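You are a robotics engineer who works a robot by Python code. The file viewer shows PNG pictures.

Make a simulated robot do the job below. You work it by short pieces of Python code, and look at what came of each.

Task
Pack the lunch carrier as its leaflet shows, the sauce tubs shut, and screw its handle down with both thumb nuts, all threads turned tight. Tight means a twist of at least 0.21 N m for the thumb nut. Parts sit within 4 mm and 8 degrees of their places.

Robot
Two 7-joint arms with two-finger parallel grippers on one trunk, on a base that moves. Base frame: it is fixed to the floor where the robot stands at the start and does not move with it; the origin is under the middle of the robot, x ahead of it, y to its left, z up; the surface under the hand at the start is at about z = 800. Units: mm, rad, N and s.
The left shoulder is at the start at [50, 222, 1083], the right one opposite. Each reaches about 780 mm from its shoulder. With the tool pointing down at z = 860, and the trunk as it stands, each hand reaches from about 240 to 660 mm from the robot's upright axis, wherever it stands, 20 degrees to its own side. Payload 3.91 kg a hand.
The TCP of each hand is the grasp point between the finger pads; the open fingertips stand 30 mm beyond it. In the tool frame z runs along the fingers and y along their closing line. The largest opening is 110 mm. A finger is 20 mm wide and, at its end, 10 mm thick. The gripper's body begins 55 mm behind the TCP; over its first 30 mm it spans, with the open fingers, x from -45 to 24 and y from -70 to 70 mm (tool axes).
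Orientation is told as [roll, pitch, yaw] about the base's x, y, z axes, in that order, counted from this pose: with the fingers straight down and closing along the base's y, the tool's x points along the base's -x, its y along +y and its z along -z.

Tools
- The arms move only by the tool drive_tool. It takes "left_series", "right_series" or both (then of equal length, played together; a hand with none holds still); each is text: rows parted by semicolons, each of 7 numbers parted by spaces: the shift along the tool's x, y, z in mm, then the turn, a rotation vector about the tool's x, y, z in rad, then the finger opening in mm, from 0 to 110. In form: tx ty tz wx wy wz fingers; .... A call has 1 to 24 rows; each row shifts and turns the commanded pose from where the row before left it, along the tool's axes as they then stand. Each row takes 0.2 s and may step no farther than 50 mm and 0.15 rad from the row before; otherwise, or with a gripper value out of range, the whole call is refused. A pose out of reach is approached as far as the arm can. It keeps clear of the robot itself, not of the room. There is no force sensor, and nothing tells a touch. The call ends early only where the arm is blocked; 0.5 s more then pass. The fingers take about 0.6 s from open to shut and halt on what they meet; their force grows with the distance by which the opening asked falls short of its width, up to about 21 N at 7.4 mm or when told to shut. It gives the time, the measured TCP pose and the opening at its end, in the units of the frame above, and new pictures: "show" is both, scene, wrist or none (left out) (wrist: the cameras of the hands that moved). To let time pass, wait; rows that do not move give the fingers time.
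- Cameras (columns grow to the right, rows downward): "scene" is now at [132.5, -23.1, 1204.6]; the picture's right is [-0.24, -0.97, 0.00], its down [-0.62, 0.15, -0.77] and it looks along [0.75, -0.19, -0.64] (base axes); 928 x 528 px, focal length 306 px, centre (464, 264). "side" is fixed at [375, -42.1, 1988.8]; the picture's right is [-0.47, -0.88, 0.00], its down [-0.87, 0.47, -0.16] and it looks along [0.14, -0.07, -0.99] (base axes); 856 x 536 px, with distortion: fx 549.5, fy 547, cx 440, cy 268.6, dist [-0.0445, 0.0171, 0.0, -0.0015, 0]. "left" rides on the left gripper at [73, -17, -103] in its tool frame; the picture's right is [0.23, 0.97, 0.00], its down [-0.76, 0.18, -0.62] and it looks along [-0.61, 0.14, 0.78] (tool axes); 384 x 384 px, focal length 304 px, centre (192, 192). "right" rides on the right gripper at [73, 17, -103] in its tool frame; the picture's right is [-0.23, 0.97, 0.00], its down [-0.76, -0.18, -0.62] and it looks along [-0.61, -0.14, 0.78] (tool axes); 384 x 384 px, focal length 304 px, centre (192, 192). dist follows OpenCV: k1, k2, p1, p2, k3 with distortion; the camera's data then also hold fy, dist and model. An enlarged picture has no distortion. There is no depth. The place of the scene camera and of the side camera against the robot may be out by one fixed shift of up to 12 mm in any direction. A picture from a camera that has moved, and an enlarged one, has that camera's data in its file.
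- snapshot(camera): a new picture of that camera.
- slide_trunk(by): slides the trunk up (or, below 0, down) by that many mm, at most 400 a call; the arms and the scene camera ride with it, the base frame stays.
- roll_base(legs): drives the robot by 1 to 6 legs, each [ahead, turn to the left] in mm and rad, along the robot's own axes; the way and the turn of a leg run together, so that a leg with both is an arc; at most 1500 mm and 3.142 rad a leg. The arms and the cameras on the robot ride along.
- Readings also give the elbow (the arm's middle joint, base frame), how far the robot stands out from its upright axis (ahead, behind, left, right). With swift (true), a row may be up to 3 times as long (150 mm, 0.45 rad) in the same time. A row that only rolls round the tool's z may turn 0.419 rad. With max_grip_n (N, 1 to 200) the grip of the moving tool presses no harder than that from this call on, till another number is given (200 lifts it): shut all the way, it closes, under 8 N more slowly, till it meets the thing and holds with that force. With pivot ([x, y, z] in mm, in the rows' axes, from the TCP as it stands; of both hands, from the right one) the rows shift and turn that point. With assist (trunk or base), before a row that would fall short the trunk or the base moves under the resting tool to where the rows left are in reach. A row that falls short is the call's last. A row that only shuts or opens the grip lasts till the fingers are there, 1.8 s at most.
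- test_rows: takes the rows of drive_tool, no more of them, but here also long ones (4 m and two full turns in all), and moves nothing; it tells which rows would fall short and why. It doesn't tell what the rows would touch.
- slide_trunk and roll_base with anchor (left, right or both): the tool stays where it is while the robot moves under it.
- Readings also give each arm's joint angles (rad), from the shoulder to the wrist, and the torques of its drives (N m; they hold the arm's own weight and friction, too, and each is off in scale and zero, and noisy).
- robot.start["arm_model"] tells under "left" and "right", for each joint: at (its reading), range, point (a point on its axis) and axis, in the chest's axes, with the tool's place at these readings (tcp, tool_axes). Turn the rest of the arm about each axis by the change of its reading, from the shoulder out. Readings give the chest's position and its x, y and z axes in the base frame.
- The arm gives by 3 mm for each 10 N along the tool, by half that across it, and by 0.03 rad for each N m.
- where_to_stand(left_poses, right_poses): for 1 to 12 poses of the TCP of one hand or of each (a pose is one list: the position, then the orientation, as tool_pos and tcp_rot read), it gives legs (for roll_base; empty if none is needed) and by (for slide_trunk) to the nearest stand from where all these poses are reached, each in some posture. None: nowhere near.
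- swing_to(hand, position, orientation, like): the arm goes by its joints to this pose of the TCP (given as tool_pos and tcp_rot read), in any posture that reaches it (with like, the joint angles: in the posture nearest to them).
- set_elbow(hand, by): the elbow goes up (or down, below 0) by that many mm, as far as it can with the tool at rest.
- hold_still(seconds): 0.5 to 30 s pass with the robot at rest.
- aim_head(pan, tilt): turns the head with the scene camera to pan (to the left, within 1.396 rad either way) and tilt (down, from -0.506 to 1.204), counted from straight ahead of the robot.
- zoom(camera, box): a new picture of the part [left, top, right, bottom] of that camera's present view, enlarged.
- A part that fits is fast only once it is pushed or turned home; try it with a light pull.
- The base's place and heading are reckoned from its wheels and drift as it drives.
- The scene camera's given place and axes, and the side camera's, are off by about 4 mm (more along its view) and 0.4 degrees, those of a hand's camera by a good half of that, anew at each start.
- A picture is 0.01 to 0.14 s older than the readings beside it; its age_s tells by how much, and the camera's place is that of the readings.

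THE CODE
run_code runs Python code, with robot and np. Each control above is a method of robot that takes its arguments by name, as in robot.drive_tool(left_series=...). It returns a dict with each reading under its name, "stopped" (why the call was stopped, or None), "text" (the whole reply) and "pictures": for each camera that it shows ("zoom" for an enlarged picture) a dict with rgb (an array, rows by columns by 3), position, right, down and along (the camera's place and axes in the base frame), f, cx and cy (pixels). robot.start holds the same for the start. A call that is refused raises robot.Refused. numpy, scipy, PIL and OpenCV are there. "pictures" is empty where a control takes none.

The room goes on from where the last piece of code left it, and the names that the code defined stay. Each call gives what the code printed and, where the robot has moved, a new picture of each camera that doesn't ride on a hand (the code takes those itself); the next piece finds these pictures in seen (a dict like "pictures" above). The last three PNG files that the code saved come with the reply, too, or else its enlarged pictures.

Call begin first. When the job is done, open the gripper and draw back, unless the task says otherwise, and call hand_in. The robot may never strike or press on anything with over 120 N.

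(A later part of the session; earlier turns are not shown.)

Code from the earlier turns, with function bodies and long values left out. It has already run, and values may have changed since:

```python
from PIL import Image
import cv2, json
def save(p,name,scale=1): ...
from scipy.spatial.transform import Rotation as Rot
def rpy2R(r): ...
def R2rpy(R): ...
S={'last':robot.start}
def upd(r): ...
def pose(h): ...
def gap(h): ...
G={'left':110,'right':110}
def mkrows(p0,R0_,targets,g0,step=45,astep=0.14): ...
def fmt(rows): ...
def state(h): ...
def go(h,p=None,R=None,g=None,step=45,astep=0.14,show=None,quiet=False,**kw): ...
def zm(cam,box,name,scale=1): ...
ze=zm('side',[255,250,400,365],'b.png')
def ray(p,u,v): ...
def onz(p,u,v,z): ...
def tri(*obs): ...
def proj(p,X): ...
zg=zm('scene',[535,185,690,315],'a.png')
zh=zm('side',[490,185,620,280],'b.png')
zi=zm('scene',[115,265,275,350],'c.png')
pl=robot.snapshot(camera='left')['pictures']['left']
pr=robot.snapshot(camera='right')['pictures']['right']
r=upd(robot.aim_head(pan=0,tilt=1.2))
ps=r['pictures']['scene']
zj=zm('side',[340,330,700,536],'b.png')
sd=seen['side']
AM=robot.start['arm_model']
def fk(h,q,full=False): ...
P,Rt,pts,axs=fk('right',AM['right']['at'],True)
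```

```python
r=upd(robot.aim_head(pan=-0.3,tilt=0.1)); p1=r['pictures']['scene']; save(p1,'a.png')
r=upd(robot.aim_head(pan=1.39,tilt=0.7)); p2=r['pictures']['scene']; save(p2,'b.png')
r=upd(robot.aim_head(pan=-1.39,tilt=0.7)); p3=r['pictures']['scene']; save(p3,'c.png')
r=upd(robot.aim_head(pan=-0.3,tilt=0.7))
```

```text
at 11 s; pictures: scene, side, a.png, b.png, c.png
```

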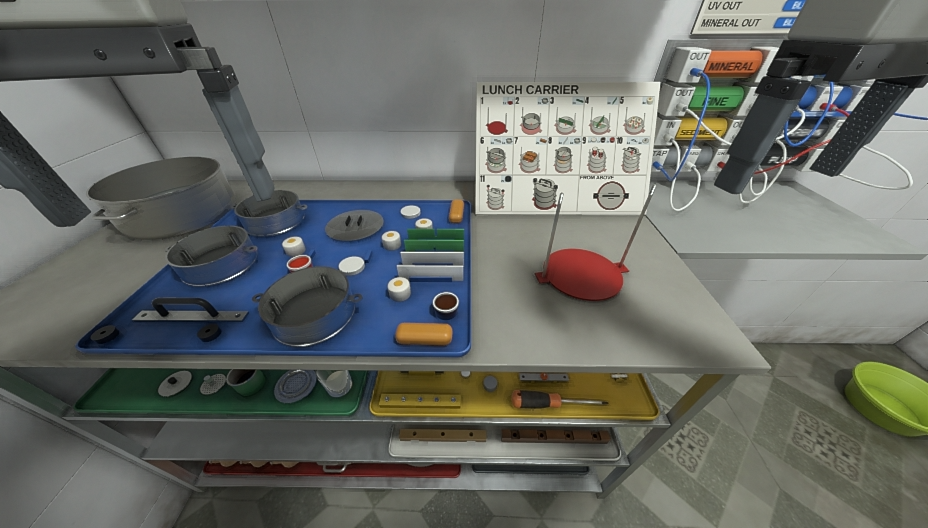

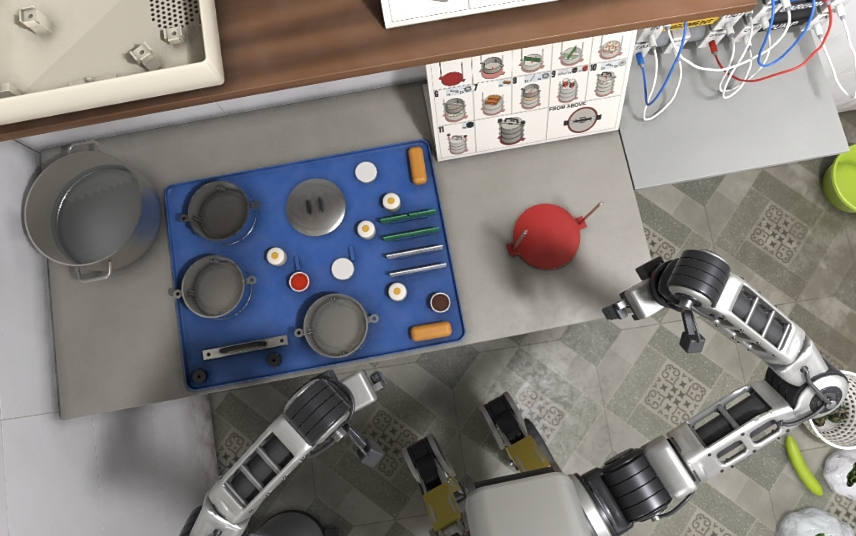

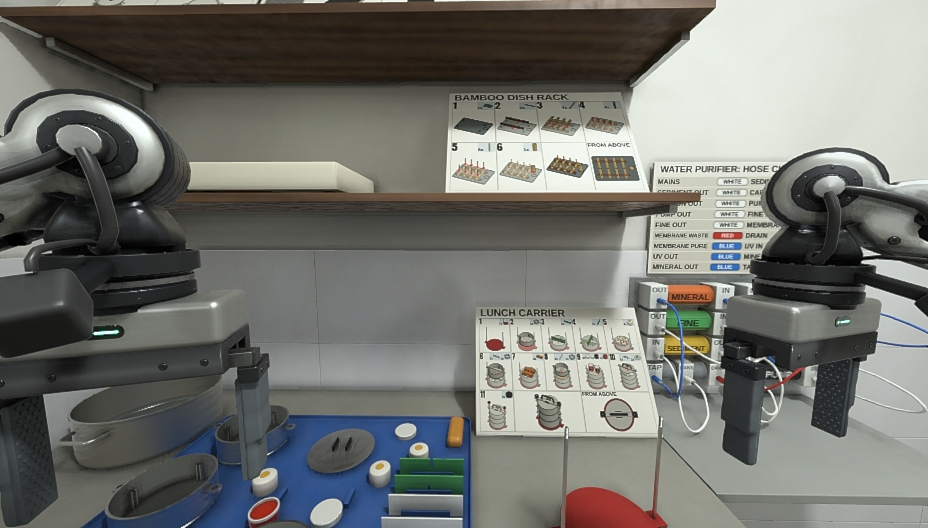

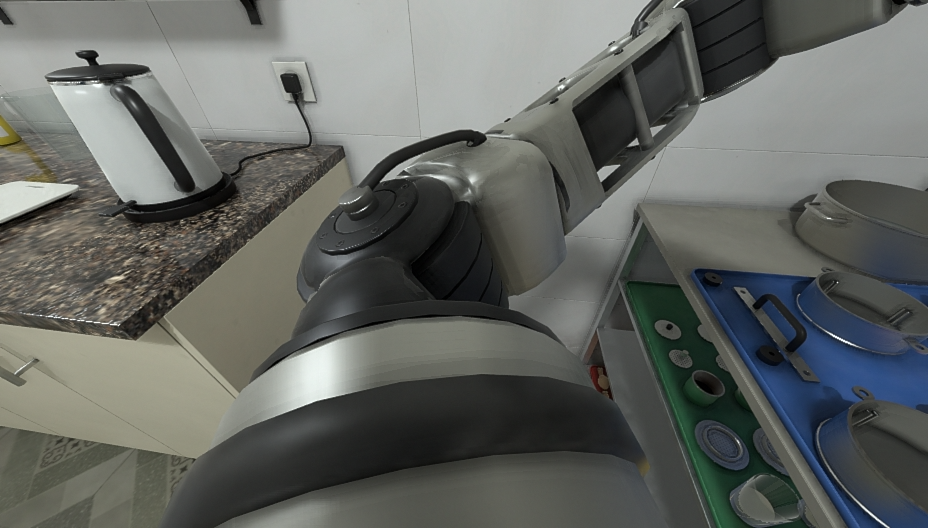

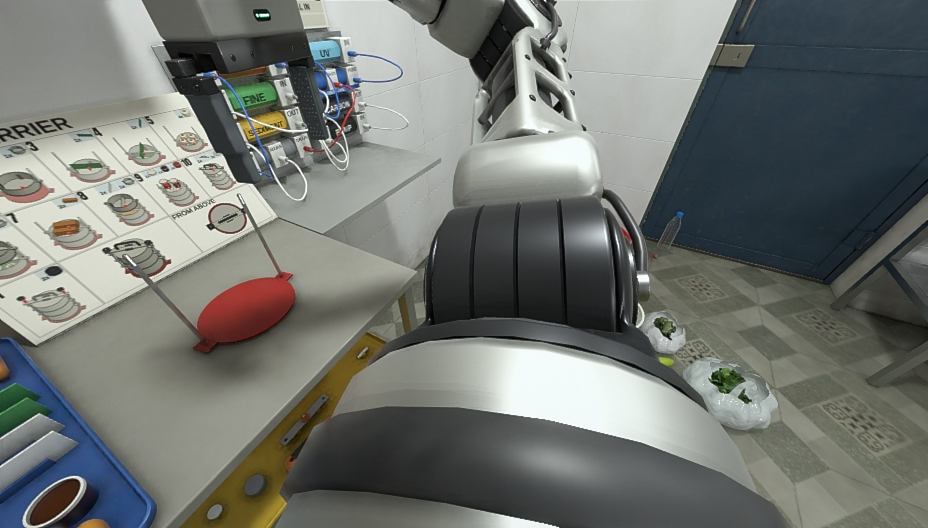

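```python
th=np.radians(-18); nT=np.array([np.cos(th),np.sin(th),0]); lT=np.array([-np.sin(th),np.cos(th),0])
def ab(P): P=np.array(P,float); return np.array([P@nT,P@lT,P[2]])
def xy(a,b,z=0): return nT*a+lT*b+np.array([0,0,z])
X,e=tri((p1,700,195),(sd,755,10)); print('shelf corner',X,e,ab(X))
X,e=tri((p1,335,163),(sd,218,57)); print('rack',X,e,ab(X))
for zc_ in (850,900):
  for uv in [(135,325),(343,148),(0,310)]: print('counter',zc_,onz(p2,*uv,zc_),ab(onz(p2,*uv,zc_)))
print('kettle',ab(onz(p2,180,205,880)))
for n,uv,z in [('tinB',(213,286),848),('tinC',(217,209),848),('tinA',(335,325),848),('lid',(316,207),808),('cap2',(366,172),812),('roll2',(417,165),820),('roll1',(431,331),820),('dark',(440,301),830),('red',(299,281),830),('cap1',(343,268),812),('nut1',(275,359),815),('nut2',(199,377),815),('handle',(245,347),808),('pot',(85,210),920),('carrier',(546,236),810),('leaflet',(440,160),800)]:
    P=onz(sd,*uv,z); print(n,P,ab(P))
```

```text
shelf corner [ 573.8 -629.1 1336.6] [3.6, 3.6] [ 740.1 -421.  1336.6]
rack [ 800.5   26.  1401.7] [2.7, 2.7] [ 753.2  272.1 1401.7]
counter 850 [-363.   456.9  850. ] [-486.4  322.4  850. ]
counter 850 [-152.1 1157.4  850. ] [-502.3 1053.7  850. ]
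counter 850 [-583.7  526.3  850. ] [-717.8  320.1  850. ]
counter 900 [-303.6  405.6  900. ] [-414.1  291.9  900. ]
counter 900 [-122.6 1007.1  900. ] [-427.8  919.9  900. ]
counter 900 [-493.2  465.1  900. ] [-612.8  289.9  900. ]
kettle [-653.2  600.1  880. ]
tinB [727.3 310.6 848. ] [595.7 520.1 848. ]
tinC [876.3 233.5 848. ] [761.2 492.9 848. ]
tinA [532.6 120.1 848. ] [469.4 278.8 848. ]
lid [792.8  46.1 808. ] [739.8 288.9 808. ]
cap2 [811.3 -88.4 812. ] [798.9 166.6 812. ]
roll2 [ 769.3 -195.5  820. ] [792.   51.8 820. ]
roll1 [429.1 -49.6 820. ] [423.5  85.5 820. ]
dark [475.7 -96.1 830. ] [482.1  55.6 830. ]
red [655.4 148.5 830. ] [577.4 343.8 830. ]
cap1 [640.3  54.5 812. ] [592.1 249.7 812. ]
nut1 [532.6 269.3 815. ] [423.3 420.7 815. ]
nut2 [574.3 428.6 815. ] [413.8 585.  815. ]
handle [586.8 317.1 808. ] [460.1 482.9 808. ]
pot [972. 456. 920.] [783.5 734.  920. ]
carrier [ 494.1 -370.4  810. ] [ 584.4 -199.6  810. ]
leaflet [ 761.9 -249.6  800. ] [801.8  -1.9 800. ]
at 11 s; pictures: none, as the robot has not moved
```

```python
from scipy.optimize import least_squares
def ik(h,P,R,q0,margin=0.08):
    rg=np.array(AM[h]['range']); lo=rg[:,0]+margin*np.array([1,1,1,1,1,0.3,1]); hi=rg[:,1]-margin*np.array([1,1,1,1,1,0.3,1])
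    q0=np.clip(q0,lo+1e-3,hi-1e-3)
    def f(q):
        p,r=fk(h,q); return np.r_[(p-P),Rot.from_matrix(r@R.T).as_rotvec()*300,(q-q0)*0.3]
    s=least_squares(f,q0,bounds=(lo,hi),max_nfev=40)
    return s.x,np.linalg.norm(s.fun[:6])
qn=np.array([1.5,0.7,-1.0,1.5,-1.0,1.5,-1.5])
def reach(stand,H,a,b,z,yaw,h='right'):
    a0,b0,ps_=stand; c,s=np.cos(np.radians(ps_)),np.sin(np.radians(ps_))
    da,db=a-a0,b-b0
    P=np.array([c*da+s*db,-s*da+c*db,z-H]); R=rpy2R([0,0,np.radians(yaw-ps_)])
    q,e=ik(h,P,R,qn); return q,e
items={'carLow':(584,-200,850,11),'carHi':(584,-200,1040,11),'carHi90':(584,-200,1040,-79),'tinA':(410,279,860,0),'tinAhi':(410,279,1000,0),'g1':(678,86,860,90),'eggfar':(718,117,845,0),'eggL':(643,382,845,0),'roll2':(792,52,845,0),'roll1':(423,85,845,90),'dark':(482,56,845,0),'cap2':(799,167,840,0),'lid':(740,289,845,0),'tinB':(550,475,860,45),'tinC':(715,448,860,45),'handle':(460,483,850,90),'nut2':(414,585,840,0)}
for st,H in [((95,150,18),1180),((95,190,35),1180),((95,190,35),1240),((95,190,55),1150)]:
    print(st,H)
    for k,v in items.items():
        q,e=reach(st,H,*v); print('  ',k,round(e,1),np.round(q,2).tolist())
```

```text
(95, 150, 18) 1180
   carLow 0.0 [1.03, 1.47, -1.45, 1.65, -1.66, 1.16, -2.82]
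   carHi 0.0 [1.33, 1.55, -1.17, 1.75, -1.54, 1.74, -2.82]
   carHi90 0.0 [1.34, 1.55, -1.17, 1.75, -1.54, 1.74, -1.25]
   tinA 0.0 [1.27, 0.2, -1.69, 1.77, -1.9, 1.46, -1.22]
   tinAhi 0.0 [1.55, 0.2, -1.52, 1.87, -1.57, 1.62, -1.17]
   g1 114.1 [1.82, 0.52, -2.49, 1.72, -1.83, 0.74, -2.92]
   eggfar 0.0 [1.31, 0.41, -1.59, 0.83, -1.67, 1.32, -2.39]
   eggL 33.3 [1.3, -0.32, -1.57, 0.26, -1.72, 1.29, -2.23]
   roll2 16.6 [1.32, 0.21, -1.48, 0.14, -1.65, 1.3, -2.9]
   roll1 0.0 [1.36, 0.85, -1.94, 2.25, -2.02, 1.27, -2.9]
   dark 0.0 [1.09, 0.99, -1.55, 2.11, -2.0, 1.38, -1.67]
   cap2 47.7 [1.32, 0.03, -1.48, 0.14, -1.69, 1.25, -2.72]
   lid 47.3 [1.33, -0.18, -1.58, 0.14, -1.64, 1.26, -2.5]
   tinB 58.0 [1.3, -0.32, -1.57, 0.64, -1.8, 1.32, -2.64]
   tinC 114.1 [1.38, -0.32, -1.73, 0.3, -1.59, 1.18, -2.92]
   handle 65.5 [1.37, -0.32, -1.82, 1.02, -1.72, 1.23, -2.92]
   nut2 134.6 [1.18, -0.32, -1.57, 0.99, -1.97, 1.24, -1.49]
(95, 190, 35) 1180
   carLow 17.2 [1.2, 1.95, -1.85, 1.73, -1.57, 0.94, -2.92]
   carHi 26.1 [1.62, 2.1, -1.43, 1.84, -1.57, 1.76, -2.92]
   carHi90 0.0 [1.38, 2.13, -1.33, 1.77, -1.46, 1.63, -1.49]
   tinA 0.0 [1.12, 0.68, -1.58, 2.16, -2.03, 1.52, -1.03]
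   tinAhi 0.0 [1.45, 0.68, -1.41, 2.27, -1.59, 1.7, -0.95]
   g1 109.9 [1.83, 1.08, -2.49, 1.92, -2.01, 0.92, -2.92]
   eggfar 0.0 [1.16, 1.07, -1.46, 1.34, -1.71, 1.29, -2.25]
   eggL 0.0 [1.31, 0.37, -1.61, 1.0, -1.71, 1.33, -1.88]
   roll2 0.0 [1.19, 0.98, -1.45, 0.87, -1.6, 1.29, -2.65]
   roll1 17.8 [1.35, 1.4, -2.11, 2.43, -2.18, 1.14, -2.92]
   dark 0.0 [0.92, 1.57, -1.58, 2.35, -2.06, 1.12, -1.64]
   cap2 0.0 [1.27, 0.65, -1.51, 0.6, -1.6, 1.3, -2.59]
   lid 0.0 [1.3, 0.5, -1.56, 0.76, -1.65, 1.32, -2.25]
   tinB 0.0 [1.35, 0.09, -1.66, 0.95, -1.68, 1.35, -2.44]
   tinC 38.4 [1.38, 0.07, -1.68, 0.42, -1.57, 1.28, -2.92]
   handle 0.1 [1.44, 0.03, -1.88, 1.19, -1.58, 1.23, -2.92]
   nut2 19.7 [1.24, -0.32, -1.57, 0.68, -1.86, 1.36, -1.51]
(95, 190, 35) 1240
   carLow 15.1 [1.3, 1.83, -2.11, 1.61, -1.57, 0.77, -2.92]
   carHi 25.1 [1.44, 2.11, -1.55, 1.86, -1.57, 1.47, -2.92]
   carHi90 0.0 [1.26, 2.13, -1.48, 1.79, -1.45, 1.37, -1.5]
   tinA 0.0 [1.0, 0.65, -1.64, 2.04, -2.17, 1.42, -1.08]
   tinAhi 0.0 [1.3, 0.68, -1.49, 2.25, -1.79, 1.63, -0.98]
   g1 96.1 [1.66, 1.03, -2.49, 1.78, -2.08, 0.76, -2.92]
   eggfar 0.0 [1.07, 0.99, -1.5, 1.21, -1.71, 1.15, -2.29]
   eggL 0.0 [1.21, 0.29, -1.64, 0.82, -1.72, 1.22, -1.95]
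   roll2 0.0 [1.1, 0.86, -1.46, 0.66, -1.56, 1.17, -2.75]
   roll1 0.0 [1.03, 1.32, -1.97, 2.34, -2.4, 1.07, -2.82]
   dark 0.0 [0.81, 1.45, -1.63, 2.2, -2.21, 1.0, -1.58]
   cap2 2.4 [1.17, 0.41, -1.41, 0.14, -1.61, 1.2, -2.83]
   lid 0.0 [1.21, 0.37, -1.58, 0.51, -1.62, 1.21, -2.38]
   tinB 0.0 [1.25, 0.02, -1.7, 0.78, -1.71, 1.25, -2.52]
   tinC 50.6 [1.28, 0.05, -1.72, 0.39, -1.57, 1.17, -2.92]
   handle 7.2 [1.37, -0.03, -2.01, 1.1, -1.57, 1.09, -2.92]
   nut2 32.0 [1.12, -0.32, -1.57, 0.62, -1.95, 1.25, -1.54]
(95, 190, 55) 1150
   carLow 50.8 [1.16, 2.43, -2.02, 1.84, -1.57, 0.81, -2.92]
   carHi 72.8 [1.68, 2.49, -1.28, 1.82, -1.61, 1.98, -2.92]
   carHi90 19.8 [1.71, 2.49, -1.27, 1.6, -1.68, 1.98, -1.72]
   tinA 11.6 [0.74, 1.07, -1.16, 2.43, -2.05, 1.63, -0.92]
   tinAhi 27.8 [1.1, 0.98, -0.85, 2.43, -1.45, 1.98, -0.78]
   g1 0.0 [-0.74, 2.49, -0.78, 1.84, -2.73, -0.39, -1.96]
   eggfar 0.0 [1.05, 1.69, -1.5, 1.64, -1.54, 1.13, -2.23]
   eggL 0.0 [1.22, 1.0, -1.45, 1.52, -1.75, 1.38, -1.66]
   roll2 0.0 [1.04, 1.62, -1.5, 1.22, -1.38, 1.15, -2.62]
   roll1 67.7 [0.22, 1.95, -1.36, 2.43, -2.19, 0.56, -2.92]
   dark 21.9 [0.67, 2.12, -1.67, 2.43, -2.0, 0.66, -1.7]
   cap2 0.0 [1.09, 1.37, -1.39, 1.16, -1.54, 1.26, -2.4]
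   lid 0.0 [1.22, 1.19, -1.47, 1.33, -1.64, 1.32, -2.04]
   tinB 0.0 [1.33, 0.71, -1.54, 1.5, -1.75, 1.43, -2.16]
   tinC 0.0 [1.36, 0.7, -1.52, 0.91, -1.65, 1.4, -2.76]
   handle 0.0 [1.34, 0.6, -1.63, 1.66, -1.78, 1.41, -2.66]
   nut2 0.0 [1.34, 0.2, -1.62, 1.19, -1.74, 1.4, -1.18]
at 11 s; pictures: none, as the robot has not moved
```

```python
r=upd(robot.slide_trunk(by=100)); print(state('left'),state('right'),r['stands out'])
go('left',[330,330,1110])
go('right',[350,-300,1120])
print(S['last']['text'])
r=upd(robot.roll_base(legs=[[0,0.692],[177,0],[0,-0.692]])); print(r['text'])
```

```text
left pos [387.0, 114.5, 1217.2] rot [-0.002, 0.001, 0.001] gap 109.9 t=13.1 right pos [304.8, -382.7, 1206.2] rot [-0.001, 0.0, -0.001] gap 110.1 t=13.1 [432.0, 293.0, 425.0, 574.0]
left pos [329.6, 333.2, 1110.4] rot [-0.002, 0.001, -0.001] gap 109.9 t=14.8
right pos [350.5, -297.3, 1121.0] rot [-0.003, 0.001, -0.001] gap 110.1 t=16.0
time_s: 16.0
left_tool_pos: [329.6, 332.8, 1110.9]
left_tcp_rot: [-0.001, 0.001, -0.001]
left_finger_gap: 109.9
left_joint angles: [1.951, 1.379, -1.546, 2.11, -1.295, 1.871, -2.367]
left_joint torques: [4.24, -2.29, 5.74, -1.94, 0.04, -0.03, -0.03]
left_elbow: [120.5, 508.9, 1209.0]
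right_tool_pos: [350.5, -297.3, 1121.0]
right_tcp_rot: [-0.003, 0.001, -0.001]
right_finger_gap: 110.1
right_joint angles: [2.478, 1.173, -2.162, 2.065, -1.166, 1.656, -2.334]
right_joint torques: [8.96, -5.77, 5.42, -2.48, 0.2, -0.1, -0.18]
right_elbow: [137.0, -491.2, 1277.0]
right joints allow a turn about the tool's z of: [5.411, -0.698]
trunk travel left (down, up): [-425.0, 57.0]
robot x, y, heading: [-1.1, 0.4, -0.001]
stands out: [398.0, 293.0, 573.0, 560.0]
chest position: [0.7, -0.1, 1182.5]
chest axes: [[1.0, 0.0, 0.0001], [0.0, 1.0, 0.0001], [-0.0001, -0.0001, 1.0]]
head pan, tilt: [-0.3, 0.7]
time_s: 21.4
left_tool_pos: [464.2, 454.6, 1111.3]
left_tcp_rot: [-0.001, -0.001, 0.008]
left_finger_gap: 109.9
left_joint angles: [1.95, 1.381, -1.545, 2.108, -1.297, 1.871, -2.368]
left_joint torques: [5.01, -2.21, 6.06, -1.45, 0.03, -0.02, -0.07]
left_elbow: [252.8, 628.0, 1206.5]
right_tool_pos: [487.3, -175.6, 1120.0]
right_tcp_rot: [0.0, 0.0, 0.007]
right_finger_gap: 110.1
right_joint angles: [2.475, 1.175, -2.157, 2.065, -1.168, 1.658, -2.334]
right_joint torques: [7.95, -6.04, 4.95, -2.58, 0.12, 0.1, -0.24]
right_elbow: [276.5, -370.6, 1276.9]
trunk travel left (down, up): [-424.0, 59.0]
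robot x, y, heading: [134.3, 118.1, 0.007]
stands out: [398.0, 293.0, 573.0, 560.0]
chest position: [135.3, 119.0, 1182.3]
chest axes: [[1.0, 0.0054, 0.0], [-0.0054, 1.0, -0.0001], [0.0, 0.0001, 1.0]]
head pan, tilt: [-0.3, 0.7]
at 21 s; pictures: scene, side
```

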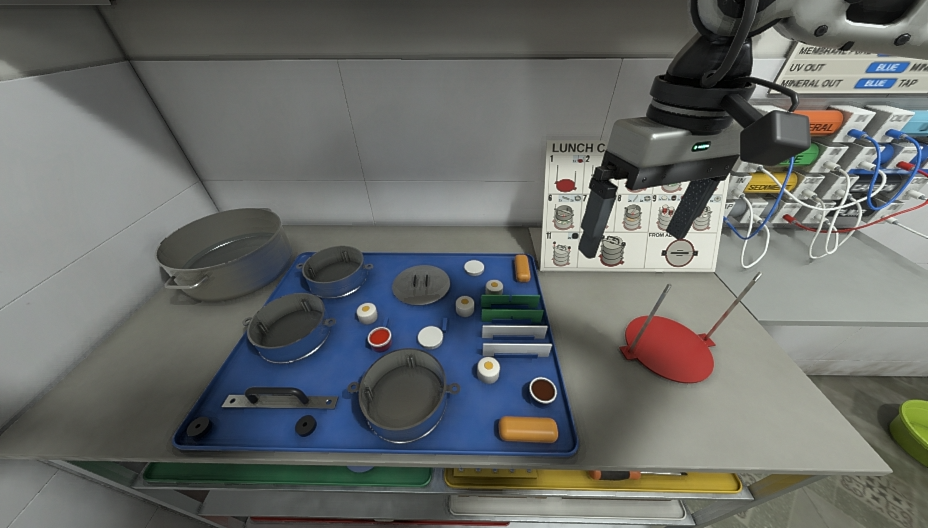

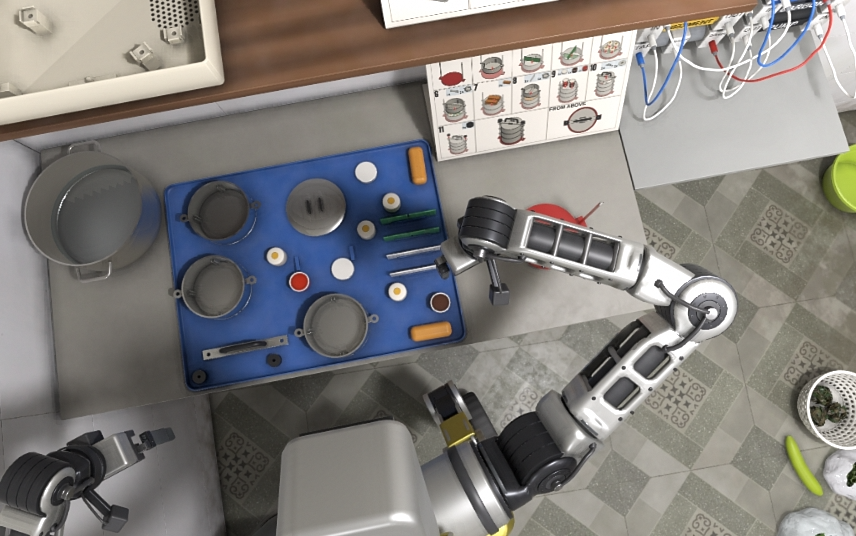

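```python
def Ry(yaw_deg,roll=0,pitch=0): return rpy2R(np.radians([roll,pitch,yaw_deg]))
def yaw_of(R): return np.degrees(R2rpy(R)[2])
def goy(h,p,yaw,g=None,roll=0,pitch=0,**kw):
    """move with yaw unwrapped in range (-330,30) for the right hand"""
    p0,Rc=pose(h); y0=yaw_of(Rc)
    if h=='right' and y0>40: y0-=360
    if abs(yaw-y0)>150:
        go(h,(p0+np.array(p))/2,Ry((y0+yaw)/2),g,quiet=True)
    return go(h,p,Ry(yaw,roll,pitch),g,**kw)
def snap(cam): return robot.snapshot(camera=cam)['pictures'][cam]
def zat(cam,P,base=None,half=None):
    if base is None: base=snap(cam)
    u,v=proj(base,P)[0]; H,W=base['rgb'].shape[:2]
    hw=W/12 if half is None else half; hh=hw*H/W
    if not(0<u<W and 0<v<H): return None
    u=np.clip(u,hw,W-hw); v=np.clip(v,hh,H-hh)
    return robot.zoom(camera=cam,box=[float(u-hw),float(v-hh),float(u+hw),float(v+hh)])['pictures']['zoom']
def yolk(p,P):
    hsv=cv2.cvtColor(p['rgb'].astype(np.uint8),cv2.COLOR_RGB2HSV)
    m=((hsv[...,0]>12)&(hsv[...,0]<32)&(hsv[...,1]>95)&(hsv[...,2]>70)).astype(np.uint8)
    m=cv2.morphologyEx(m,cv2.MORPH_OPEN,np.ones((3,3),np.uint8))
    n,lab,st,cen=cv2.connectedComponentsWithStats(m)
    uv=proj(p,P)[0]; best=None
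    d=np.linalg.norm(np.array(P)-p['position']); rexp=7*p['f']/d
    for i in range(1,n):
        a=st[i,4]
        if a<0.3*np.pi*rexp**2 or a>2*np.pi*rexp**2: continue
        x,y,w,h=st[i,:4]
        if x==0 or y==0 or x+w==m.shape[1] or y+h==m.shape[0]: continue
        cs,_=cv2.findContours((lab==i).astype(np.uint8),cv2.RETR_EXTERNAL,cv2.CHAIN_APPROX_NONE)
        e=cv2.fitEllipse(cs[0]); fill=a/(np.pi*(e[1][0]+1)*(e[1][1]+1)/4)
        if abs(fill-1)>0.03: continue
        dd=np.linalg.norm(cen[i]-uv)
        if dd<3.5*rexp and (best is None or dd<best[0]): best=(dd,cen[i]+0.5)
    return None if best is None else best[1]
EG={'far':np.array([719,-110,834.]),'mid':np.array([690,-33,834.]),'near':np.array([537,-29,834.]),'L':np.array([730,165,834.])}
CAL=[]
def calview():
    b=snap('right'); Pm,Rm=pose('right'); got=[]
    for k,P in EG.items():
        z=zat('right',P,b,half=48)
        if z is None: continue
        c=yolk(z,P)
        if c is not None:
            CAL.append(dict(k=k,cam={kk:vv for kk,vv in z.items() if kk!='rgb'},uv=c,P=Pm,R=Rm)); got.append((k,np.round(c-proj(z,P)[0],0).tolist()))
    print(got); return b
goy('right',[560,-60,1000],-30)
b=calview(); save(b,'a.png',2)
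goy('right',[560,-40,950],-90)
b=calview(); save(b,'b.png',2)
Pm,Rm=pose('right')
print(np.round(Rm.T@(b['position']-Pm),2).tolist(),[np.round(Rm.T@b[k],4).tolist() for k in('right','down','along')])
```

```text
right pos [561.5, -60.2, 1002.0] rot [-0.002, -0.002, -0.522] gap 110.1 t=22.9
[('far', [-5.0, -7.0]), ('mid', [-12.0, -5.0])]
right pos [559.7, -41.1, 947.4] rot [0.001, 0.002, -1.576] gap 110.1 t=24.8
[('near', [-5.0, 6.0])]
[74.7, 18.01, -101.83] [[-0.2259, 0.9742, 0.0018], [-0.7619, -0.1755, -0.6235], [-0.607, -0.1422, 0.7818]]
at 25 s; pictures: scene, side, a.png, b.png
```

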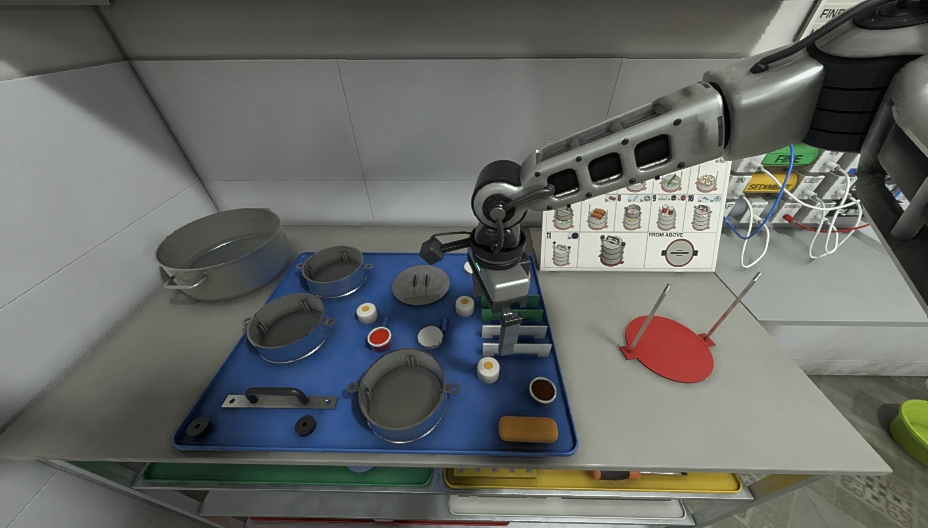

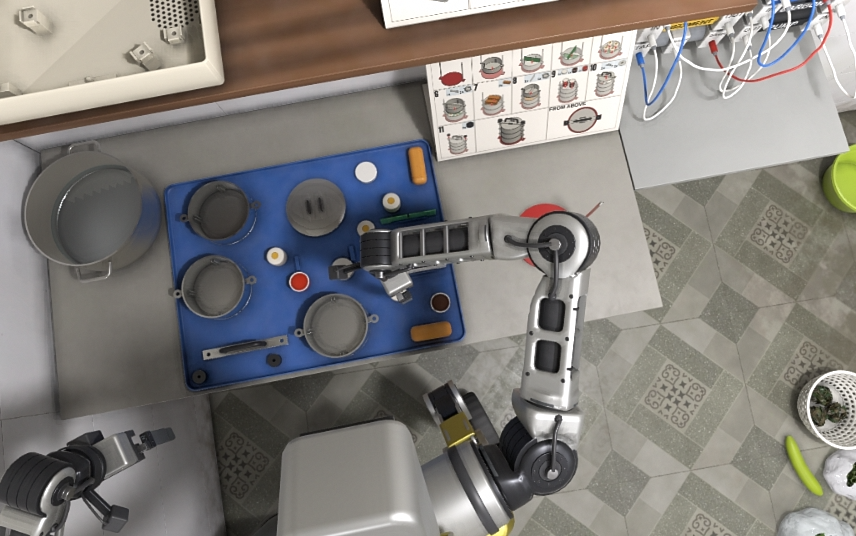

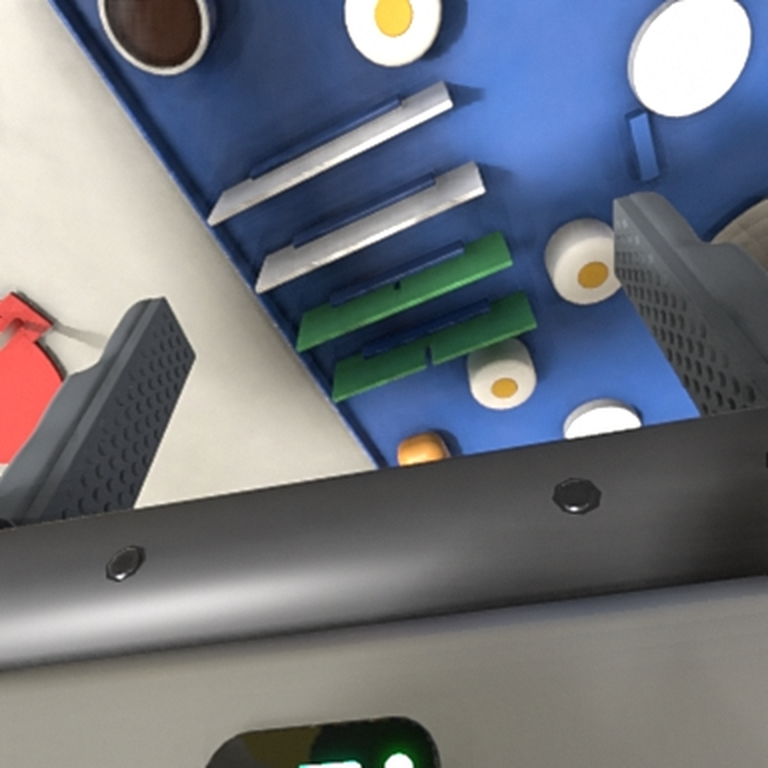

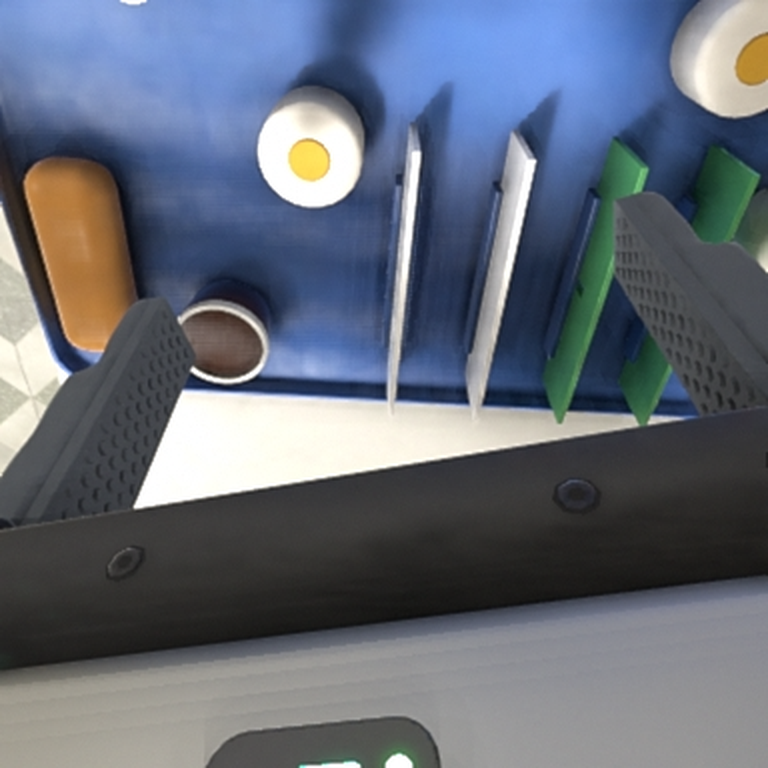

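```python
s=robot.snapshot(camera='right'); print(s.keys()); print(s['text'])
for i in range(3):
    r=upd(robot.hold_still(seconds=0.5)); b=snap('right'); Pm,Rm=pose('right')
    print(state('right'),np.round(Rm.T@(b['position']-Pm),2).tolist(),[np.round(Rm.T@b[k],4).tolist() for k in('right','down','along')])
```

```text
dict_keys(['stopped', 'text', 'taken', 'pictures'])
taken
right pos [559.5, -41.1, 947.5] rot [0.001, 0.002, -1.573] gap 110.1 t=25.3 [73.04, 17.64, -101.94] [[-0.2266, 0.974, 0.0001], [-0.7617, -0.1771, -0.6233], [-0.607, -0.1412, 0.782]]
right pos [559.5, -41.2, 947.7] rot [0.001, 0.002, -1.571] gap 110.1 t=25.8 [73.11, 17.79, -101.84] [[-0.2279, 0.9737, -0.0001], [-0.7616, -0.1783, -0.6232], [-0.6067, -0.142, 0.7821]]
right pos [559.5, -41.2, 947.7] rot [0.001, 0.002, -1.571] gap 110.1 t=26.3 [73.01, 17.89, -101.84] [[-0.228, 0.9736, 0.0], [-0.7615, -0.1783, -0.6232], [-0.6067, -0.1421, 0.7821]]
at 26 s; pictures: scene, side
```

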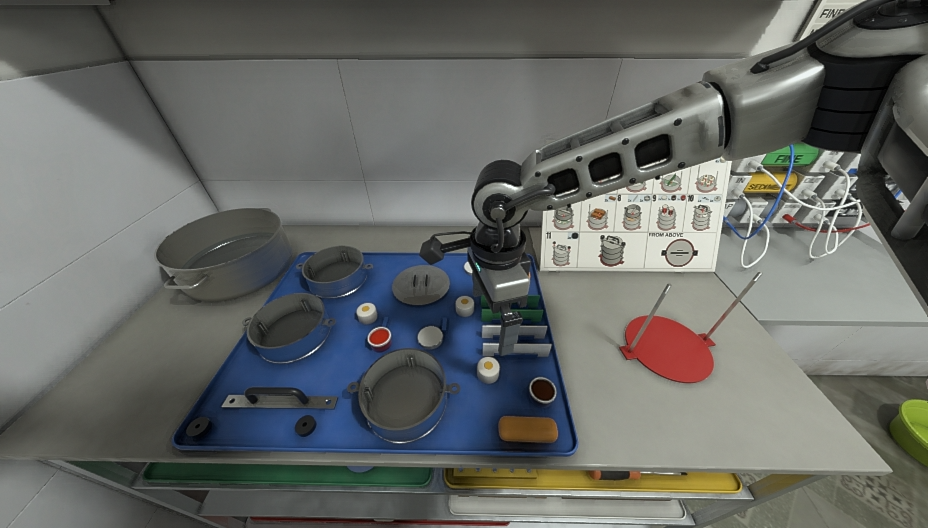

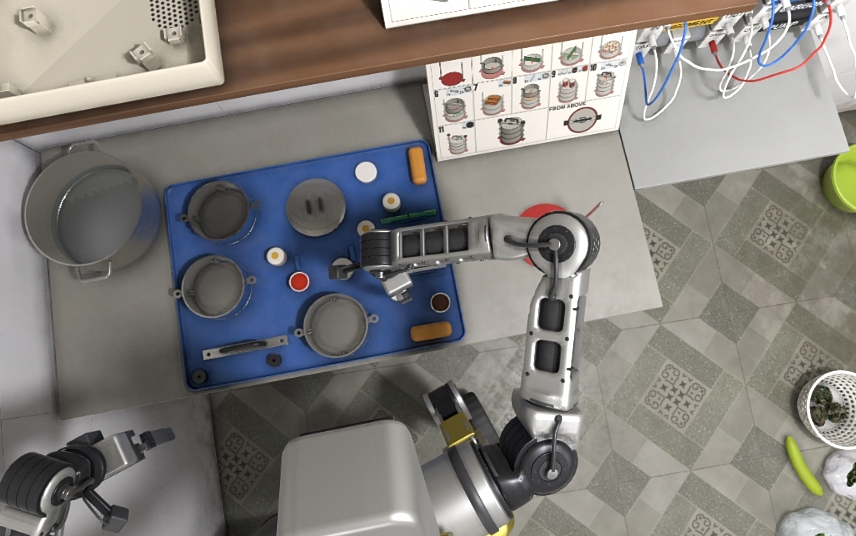

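```python
CAL=[];MOUNT=[]
def settle(t=0.6): return upd(robot.hold_still(seconds=t))
def calpose(p,yaw,roll=0,pitch=0):
    goy('right',p,yaw,roll=roll,pitch=pitch,quiet=True); settle(0.8); print(state('right'),end=' ')
    b=calview(); Pm,Rm=pose('right'); MOUNT.append((Rm.T@(b['position']-Pm),Rm.T@np.c_[b['right'],b['down'],b['along']],Pm,Rm,S['last']['right_joint angles']))
    return b
for p,yaw,ro,pi in [([560,-40,950],-90,0,0),([600,-30,1020],-90,0,0),([537,-10,930],-140,0,0),([600,-40,1020],-180,0,0),([545,-29,930],-200,0,0),([520,-50,940],-270,0,0),([610,-60,1000],-270,0,0),
   ([690,-50,940],-180,0,0),([690,-60,950],-100,0,0),([670,-60,960],-40,0,0),([520,-20,940],-20,0,0),([540,-40,940],-90,20,0),([540,-30,940],-90,-15,0),([560,-30,940],-90,0,20),([520,-30,940],-120,0,-20),([660,-60,960],-150,0,-20)]:
    calpose(p,yaw,ro,pi)
print(np.round([m[0] for m in MOUNT],2).tolist())
```

```text
right pos [559.5, -39.8, 950.3] rot [0.001, 0.002, -1.571] gap 110.1 t=27.5 [('near', [-2.0, 9.0])]
right pos [599.7, -29.4, 1018.3] rot [0.001, 0.002, -1.571] gap 110.1 t=29.3 [('mid', [-11.0, 6.0]), ('near', [5.0, 8.0])]
right pos [538.3, -9.8, 933.1] rot [0.003, -0.004, -2.446] gap 110.1 t=31.9 [('near', [3.0, 8.0])]
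right pos [599.9, -39.8, 1020.9] rot [-0.003, -0.003, -3.141] gap 110.1 t=34.0 [('near', [16.0, 2.0])]
right pos [545.5, -30.4, 927.7] rot [0.002, -0.001, 2.796] gap 110.1 t=36.0 [('near', [25.0, -2.0])]
right pos [519.8, -49.5, 940.9] rot [-0.004, 0.004, 1.565] gap 110.1 t=39.0 [('near', [14.0, -18.0])]
right pos [611.2, -59.2, 1001.6] rot [-0.002, -0.006, 1.571] gap 110.1 t=40.8 [('far', [22.0, -7.0]), ('mid', [16.0, -14.0]), ('near', [5.0, -17.0])]
right pos [687.3, -50.5, 937.8] rot [-0.002, -0.002, -3.137] gap 110.1 t=44.5 [('far', [1.0, 19.0]), ('mid', [17.0, 11.0])]
right pos [690.3, -61.3, 949.6] rot [0.002, -0.004, -1.746] gap 110.1 t=47.7 [('far', [-8.0, -0.0]), ('mid', [-4.0, 12.0])]
right pos [669.9, -59.4, 960.4] rot [0.0, 0.0, -0.696] gap 110.1 t=50.5 [('far', [-5.0, -8.0]), ('mid', [-13.0, -1.0])]
right pos [521.7, -17.3, 937.8] rot [0.0, -0.002, -0.356] gap 110.1 t=52.5 [('near', [-15.0, -10.0])]
right pos [538.9, -41.4, 943.0] rot [0.346, -0.006, -1.566] gap 110.1 t=55.5 [('mid', [-23.0, 18.0]), ('near', [-1.0, 17.0])]
right pos [540.6, -29.9, 938.7] rot [-0.263, 0.007, -1.57] gap 110.1 t=57.7 [('near', [-13.0, 13.0])]
right pos [560.0, -32.2, 940.5] rot [-0.002, 0.348, -1.575] gap 110.1 t=59.7 [('near', [-2.0, 14.0])]
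right pos [521.5, -26.0, 940.5] rot [0.008, -0.346, -2.097] gap 110.1 t=62.4 [('near', [-2.0, 31.0])]
right pos [655.3, -59.3, 959.1] rot [-0.001, -0.359, -2.617] gap 110.1 t=64.5 [('near', [15.0, -2.0])]
[[73.51, 18.49, -102.33], [73.21, 19.39, -103.03], [75.26, 16.71, -102.35], [74.28, 17.24, -102.38], [74.13, 17.16, -102.34], [72.2, 15.38, -101.87], [73.19, 16.11, -101.47], [73.72, 16.63, -103.38], [73.77, 18.25, -103.66], [71.89, 18.51, -102.1], [73.56, 17.06, -103.85], [72.28, 17.63, -101.26], [73.23, 16.61, -103.16], [73.21, 17.25, -102.51], [70.67, 17.64, -103.04], [74.14, 18.07, -104.96]]
at 64 s; pictures: scene, side, 123_zoom.png, 127_zoom.png, 131_zoom.png
```

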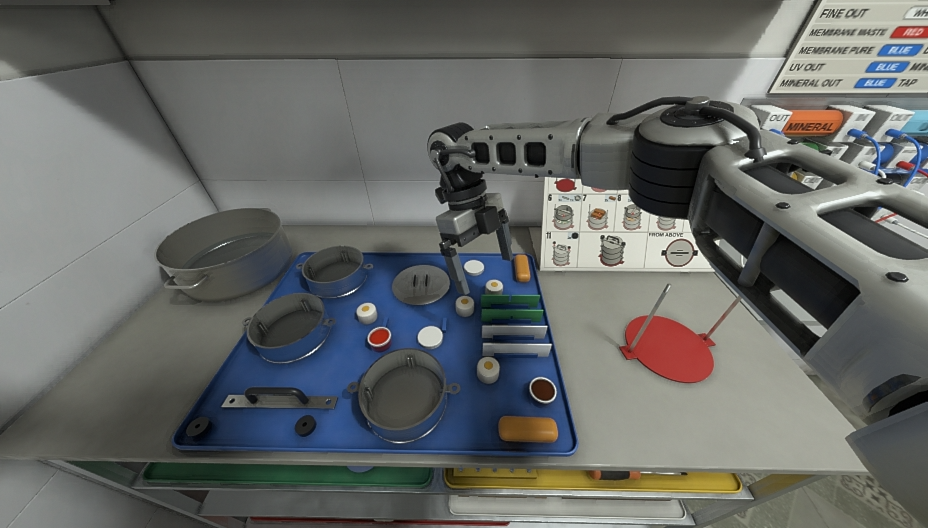

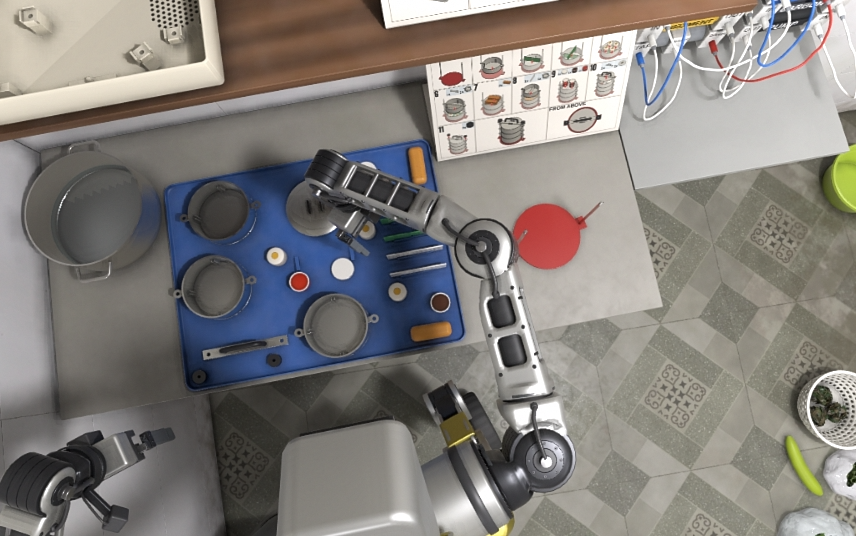

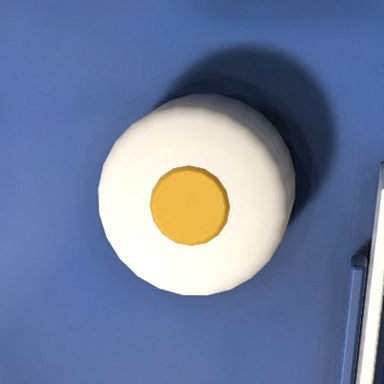

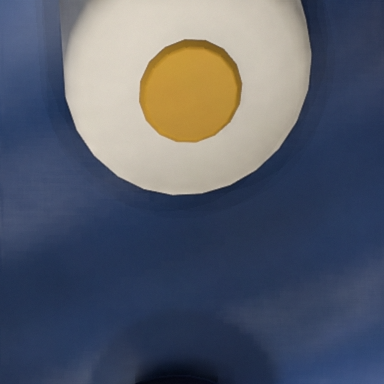

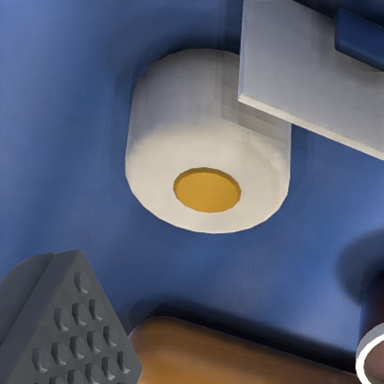

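```python
Mp=np.mean([m[0] for m in MOUNT],0); MR=Rot.from_matrix([m[1] for m in MOUNT]).mean().as_matrix()
print(np.round(Mp,2).tolist(),np.round(MR.T,4).tolist())
print('rot scatter',np.round([Rot.from_matrix(MR.T@m[1]).as_rotvec()*1000 for m in MOUNT],1).tolist())
ks=['far','mid','near']
def fitcal(src):
    def f(x):
        dR=Rot.from_rotvec(x[3:6]).as_matrix(); res=[]
        for c in CAL:
            cam=c['cam']; X=x[6+3*ks.index(c['k']):][:3]
            Rc=np.c_[cam['right'],cam['down'],cam['along']]; pc=np.array(cam['position'])
            if src=='tool': Rc=c['R']@MR; pc=c['P']+c['R']@Mp
            pc=pc+Rc@x[:3]; Rc=Rc@dR
            y=Rc.T@(X-pc)
            res+= [y[0]-y[2]*(c['uv'][0]-cam['cx'])/cam['f'], y[1]-y[2]*(c['uv'][1]-cam['cy'])/cam['f']]
        return np.r_[res,x[:3]/25,x[3:6]*20]
    s=least_squares(f,np.r_[np.zeros(6),np.concatenate([EG[k] for k in ks])])
    print(src,'rms',np.sqrt(np.mean(s.fun[:-6]**2)).round(3),np.round(s.x[:3],2).tolist(),np.round(s.x[3:6],4).tolist(),np.round(s.x[6:],2).tolist())
    print(np.round(s.fun[:-6],2).tolist())
    return s
sc=fitcal('cam'); st=fitcal('tool')
```

```text
[73.27, 17.38, -102.73] [[-0.2267, 0.974, -0.0006], [-0.7617, -0.1777, -0.6231], [-0.607, -0.1408, 0.7821]]
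rot scatter [[0.2, -1.0, 0.0], [0.4, -1.2, -0.2], [0.7, 0.2, 0.5], [0.4, 1.3, -0.0], [-1.9, -0.7, 0.3], [-0.6, -0.0, -0.9], [3.6, 0.1, -2.5], [-0.0, -1.6, 1.2], [1.2, 0.4, 0.1], [-2.3, -0.3, 2.6], [-0.7, 1.4, -0.3], [1.9, 1.6, 0.4], [-2.4, 0.4, -0.2], [-2.0, 0.4, 0.6], [-0.3, 0.5, -2.7], [1.8, -1.4, 1.2]]
cam rms 0.43 [0.33, -0.36, -4.92] [-0.0071, -0.0031, -0.0036] [717.48, -110.87, 832.47, 687.81, -34.17, 832.04, 534.48, -31.33, 831.92]
[0.06, 0.87, -0.61, 0.57, -0.45, 0.16, 0.39, 0.98, -0.5, -0.66, -0.54, 0.36, 0.07, -0.41, -0.01, 0.2, 0.18, 0.15, 0.52, 0.46, -0.03, -0.27, -0.29, -0.56, 0.0, 0.33, 0.2, 0.45, -0.13, -0.26, -0.02, -0.17, -0.01, 0.14, 0.3, -0.57, -0.33, -0.03, 0.53, 0.07, -0.29, -0.84, 0.22, -0.83, 0.74, -0.15]
tool rms 0.404 [-1.05, 1.39, -0.62] [0.0066, -0.0012, 0.0027] [715.57, -110.77, 830.28, 686.37, -34.46, 830.63, 533.72, -31.13, 830.12]
[0.3, -0.16, 0.11, 0.67, 0.07, 0.56, -0.38, -1.02, -0.11, -0.11, -0.18, -0.02, -0.32, 0.59, 0.2, -0.45, 0.05, -0.42, 0.21, -1.1, -0.2, 0.31, -0.36, 0.41, 0.1, 0.01, 0.01, -0.03, 0.51, 0.24, 0.71, 0.26, 0.16, -0.42, -0.4, -0.35, -0.41, -0.28, 0.27, 0.04, -0.34, 0.21, 0.42, 0.65, -0.41, 0.43]
at 64 s; pictures: none, as the robot has not moved
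```

```python
def mosaic(ims,name,cols=2,scale=1):
    ims=[i['rgb'] if isinstance(i,dict) else i for i in ims]
    ims=[cv2.resize(i.astype(np.uint8),None,fx=scale,fy=scale,interpolation=cv2.INTER_CUBIC) for i in ims]
    h=max(i.shape[0] for i in ims);w=max(i.shape[1] for i in ims);rows=-(-len(ims)//cols)
    M=np.zeros((h*rows,w*cols,3),np.uint8)
    for k,i in enumerate(ims): M[(k//cols)*h:(k//cols)*h+i.shape[0],(k%cols)*w:(k%cols)*w+i.shape[1]]=i
    Image.fromarray(M).save(name)
def zoom(cam,box): return robot.zoom(camera=cam,box=[float(b) for b in box])['pictures']['zoom']
goy('right',[537,-25,910],-108); settle(0.8)
def rel(h,t,w=(0,0,0),g=None,n=1,**kw):
    if g is not None: G[h]=g
    row=[v/n for v in list(t)+list(w)]+[G[h]]
    r=upd(robot.drive_tool(**{h+'_series':fmt([row]*n)},**kw))
    if r['stopped']: print('STOPPED',r['stopped'])
    return r
Pn=np.array([534,-31.2,831])
b=snap('right'); u,v=proj(b,Pn)[0]; box=[u-32,v-32,u+32,v+32]
def ym():
    z=zoom('right',box); c=yolk(z,Pn); d=np.linalg.norm(Pn-z['position']); return (c-192)*d/z['f']
c0=ym()
for t in [(0,0,0),(0,0.3,0),(0,0.3,0),(0,0.3,0),(0,-0.3,0),(0,-0.3,0),(0,-0.3,0),(0,1,0),(0,-1,0),(0.5,0,0),(0.5,0,0),(-0.5,0,0),(-0.5,0,0),(0,0,-20),(0,0,20),(0,20,0),(0,-20,0)]:
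    rel('right',t); settle(0.5)
    if max(np.abs(t))==20 and t in [(0,0,-20),(0,20,0)]: continue
    print(t,np.round(ym()-c0,2).tolist(),state('right'))
f1=zoom('right',[280,80,360,160]); f2=zoom('right',[40,130,120,210])
rel('right',(0,0,0),g=30); settle(0.6); f3=zoom('right',[135,100,245,210]); print(gap('right'))
rel('right',(0,0,0),g=0); settle(0.6); f4=zoom('right',[150,105,230,185]); print(gap('right'))
mosaic([f1,f2,f3,f4],'a.png',2,1.3)
```

```text
right pos [537.6, -27.7, 910.8] rot [0.005, 0.004, -1.879] gap 110.1 t=66.2
(0, 0, 0) [-0.0, 0.0] right pos [537.7, -28.7, 911.1] rot [0.005, 0.002, -1.881] gap 110.1 t=67.7
(0, 0.3, 0) [-0.98, 0.27] right pos [540.6, -29.0, 911.2] rot [0.005, 0.002, -1.881] gap 110.1 t=68.7
(0, 0.3, 0) [-0.66, 1.27] right pos [539.7, -27.2, 909.9] rot [0.005, 0.002, -1.881] gap 110.1 t=69.7
(0, 0.3, 0) [-1.62, 1.51] right pos [540.3, -27.9, 910.6] rot [0.005, 0.002, -1.881] gap 110.1 t=70.6
(0, -0.3, 0) [-1.85, 0.57] right pos [538.7, -29.3, 909.6] rot [0.005, 0.002, -1.881] gap 110.1 t=71.6
(0, -0.3, 0) [-1.61, 1.53] right pos [540.8, -27.4, 910.2] rot [0.005, 0.002, -1.881] gap 110.1 t=72.6
(0, -0.3, 0) [-0.58, 1.32] right pos [539.7, -28.0, 910.0] rot [0.005, 0.002, -1.881] gap 110.1 t=73.6
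(0, 1, 0) [-3.13, 1.84] right pos [541.7, -28.4, 910.2] rot [0.005, 0.002, -1.881] gap 110.1 t=74.7
(0, -1, 0) [-2.12, 1.63] right pos [541.1, -27.8, 910.0] rot [0.005, 0.002, -1.881] gap 110.1 t=75.6
(0.5, 0, 0) [-1.17, 1.34] right pos [540.8, -26.7, 911.3] rot [0.005, 0.002, -1.881] gap 110.1 t=76.7
(0.5, 0, 0) [-0.91, 2.3] right pos [539.7, -25.6, 909.2] rot [0.005, 0.002, -1.881] gap 110.1 t=77.6
(-0.5, 0, 0) [-2.13, 1.6] right pos [541.2, -29.2, 911.9] rot [0.005, 0.002, -1.881] gap 110.1 t=78.6
(-0.5, 0, 0) [-2.17, 1.58] right pos [541.2, -29.2, 911.9] rot [0.005, 0.002, -1.881] gap 110.1 t=79.4
(0, 0, 20) [-1.84, 0.94] right pos [540.0, -27.4, 911.3] rot [0.005, 0.002, -1.881] gap 110.1 t=81.7
(0, -20, 0) [-2.41, 1.11] right pos [540.9, -27.8, 911.1] rot [0.005, 0.002, -1.881] gap 110.1 t=83.9
30.0
0.0
at 86 s; pictures: scene, side, a.png
```

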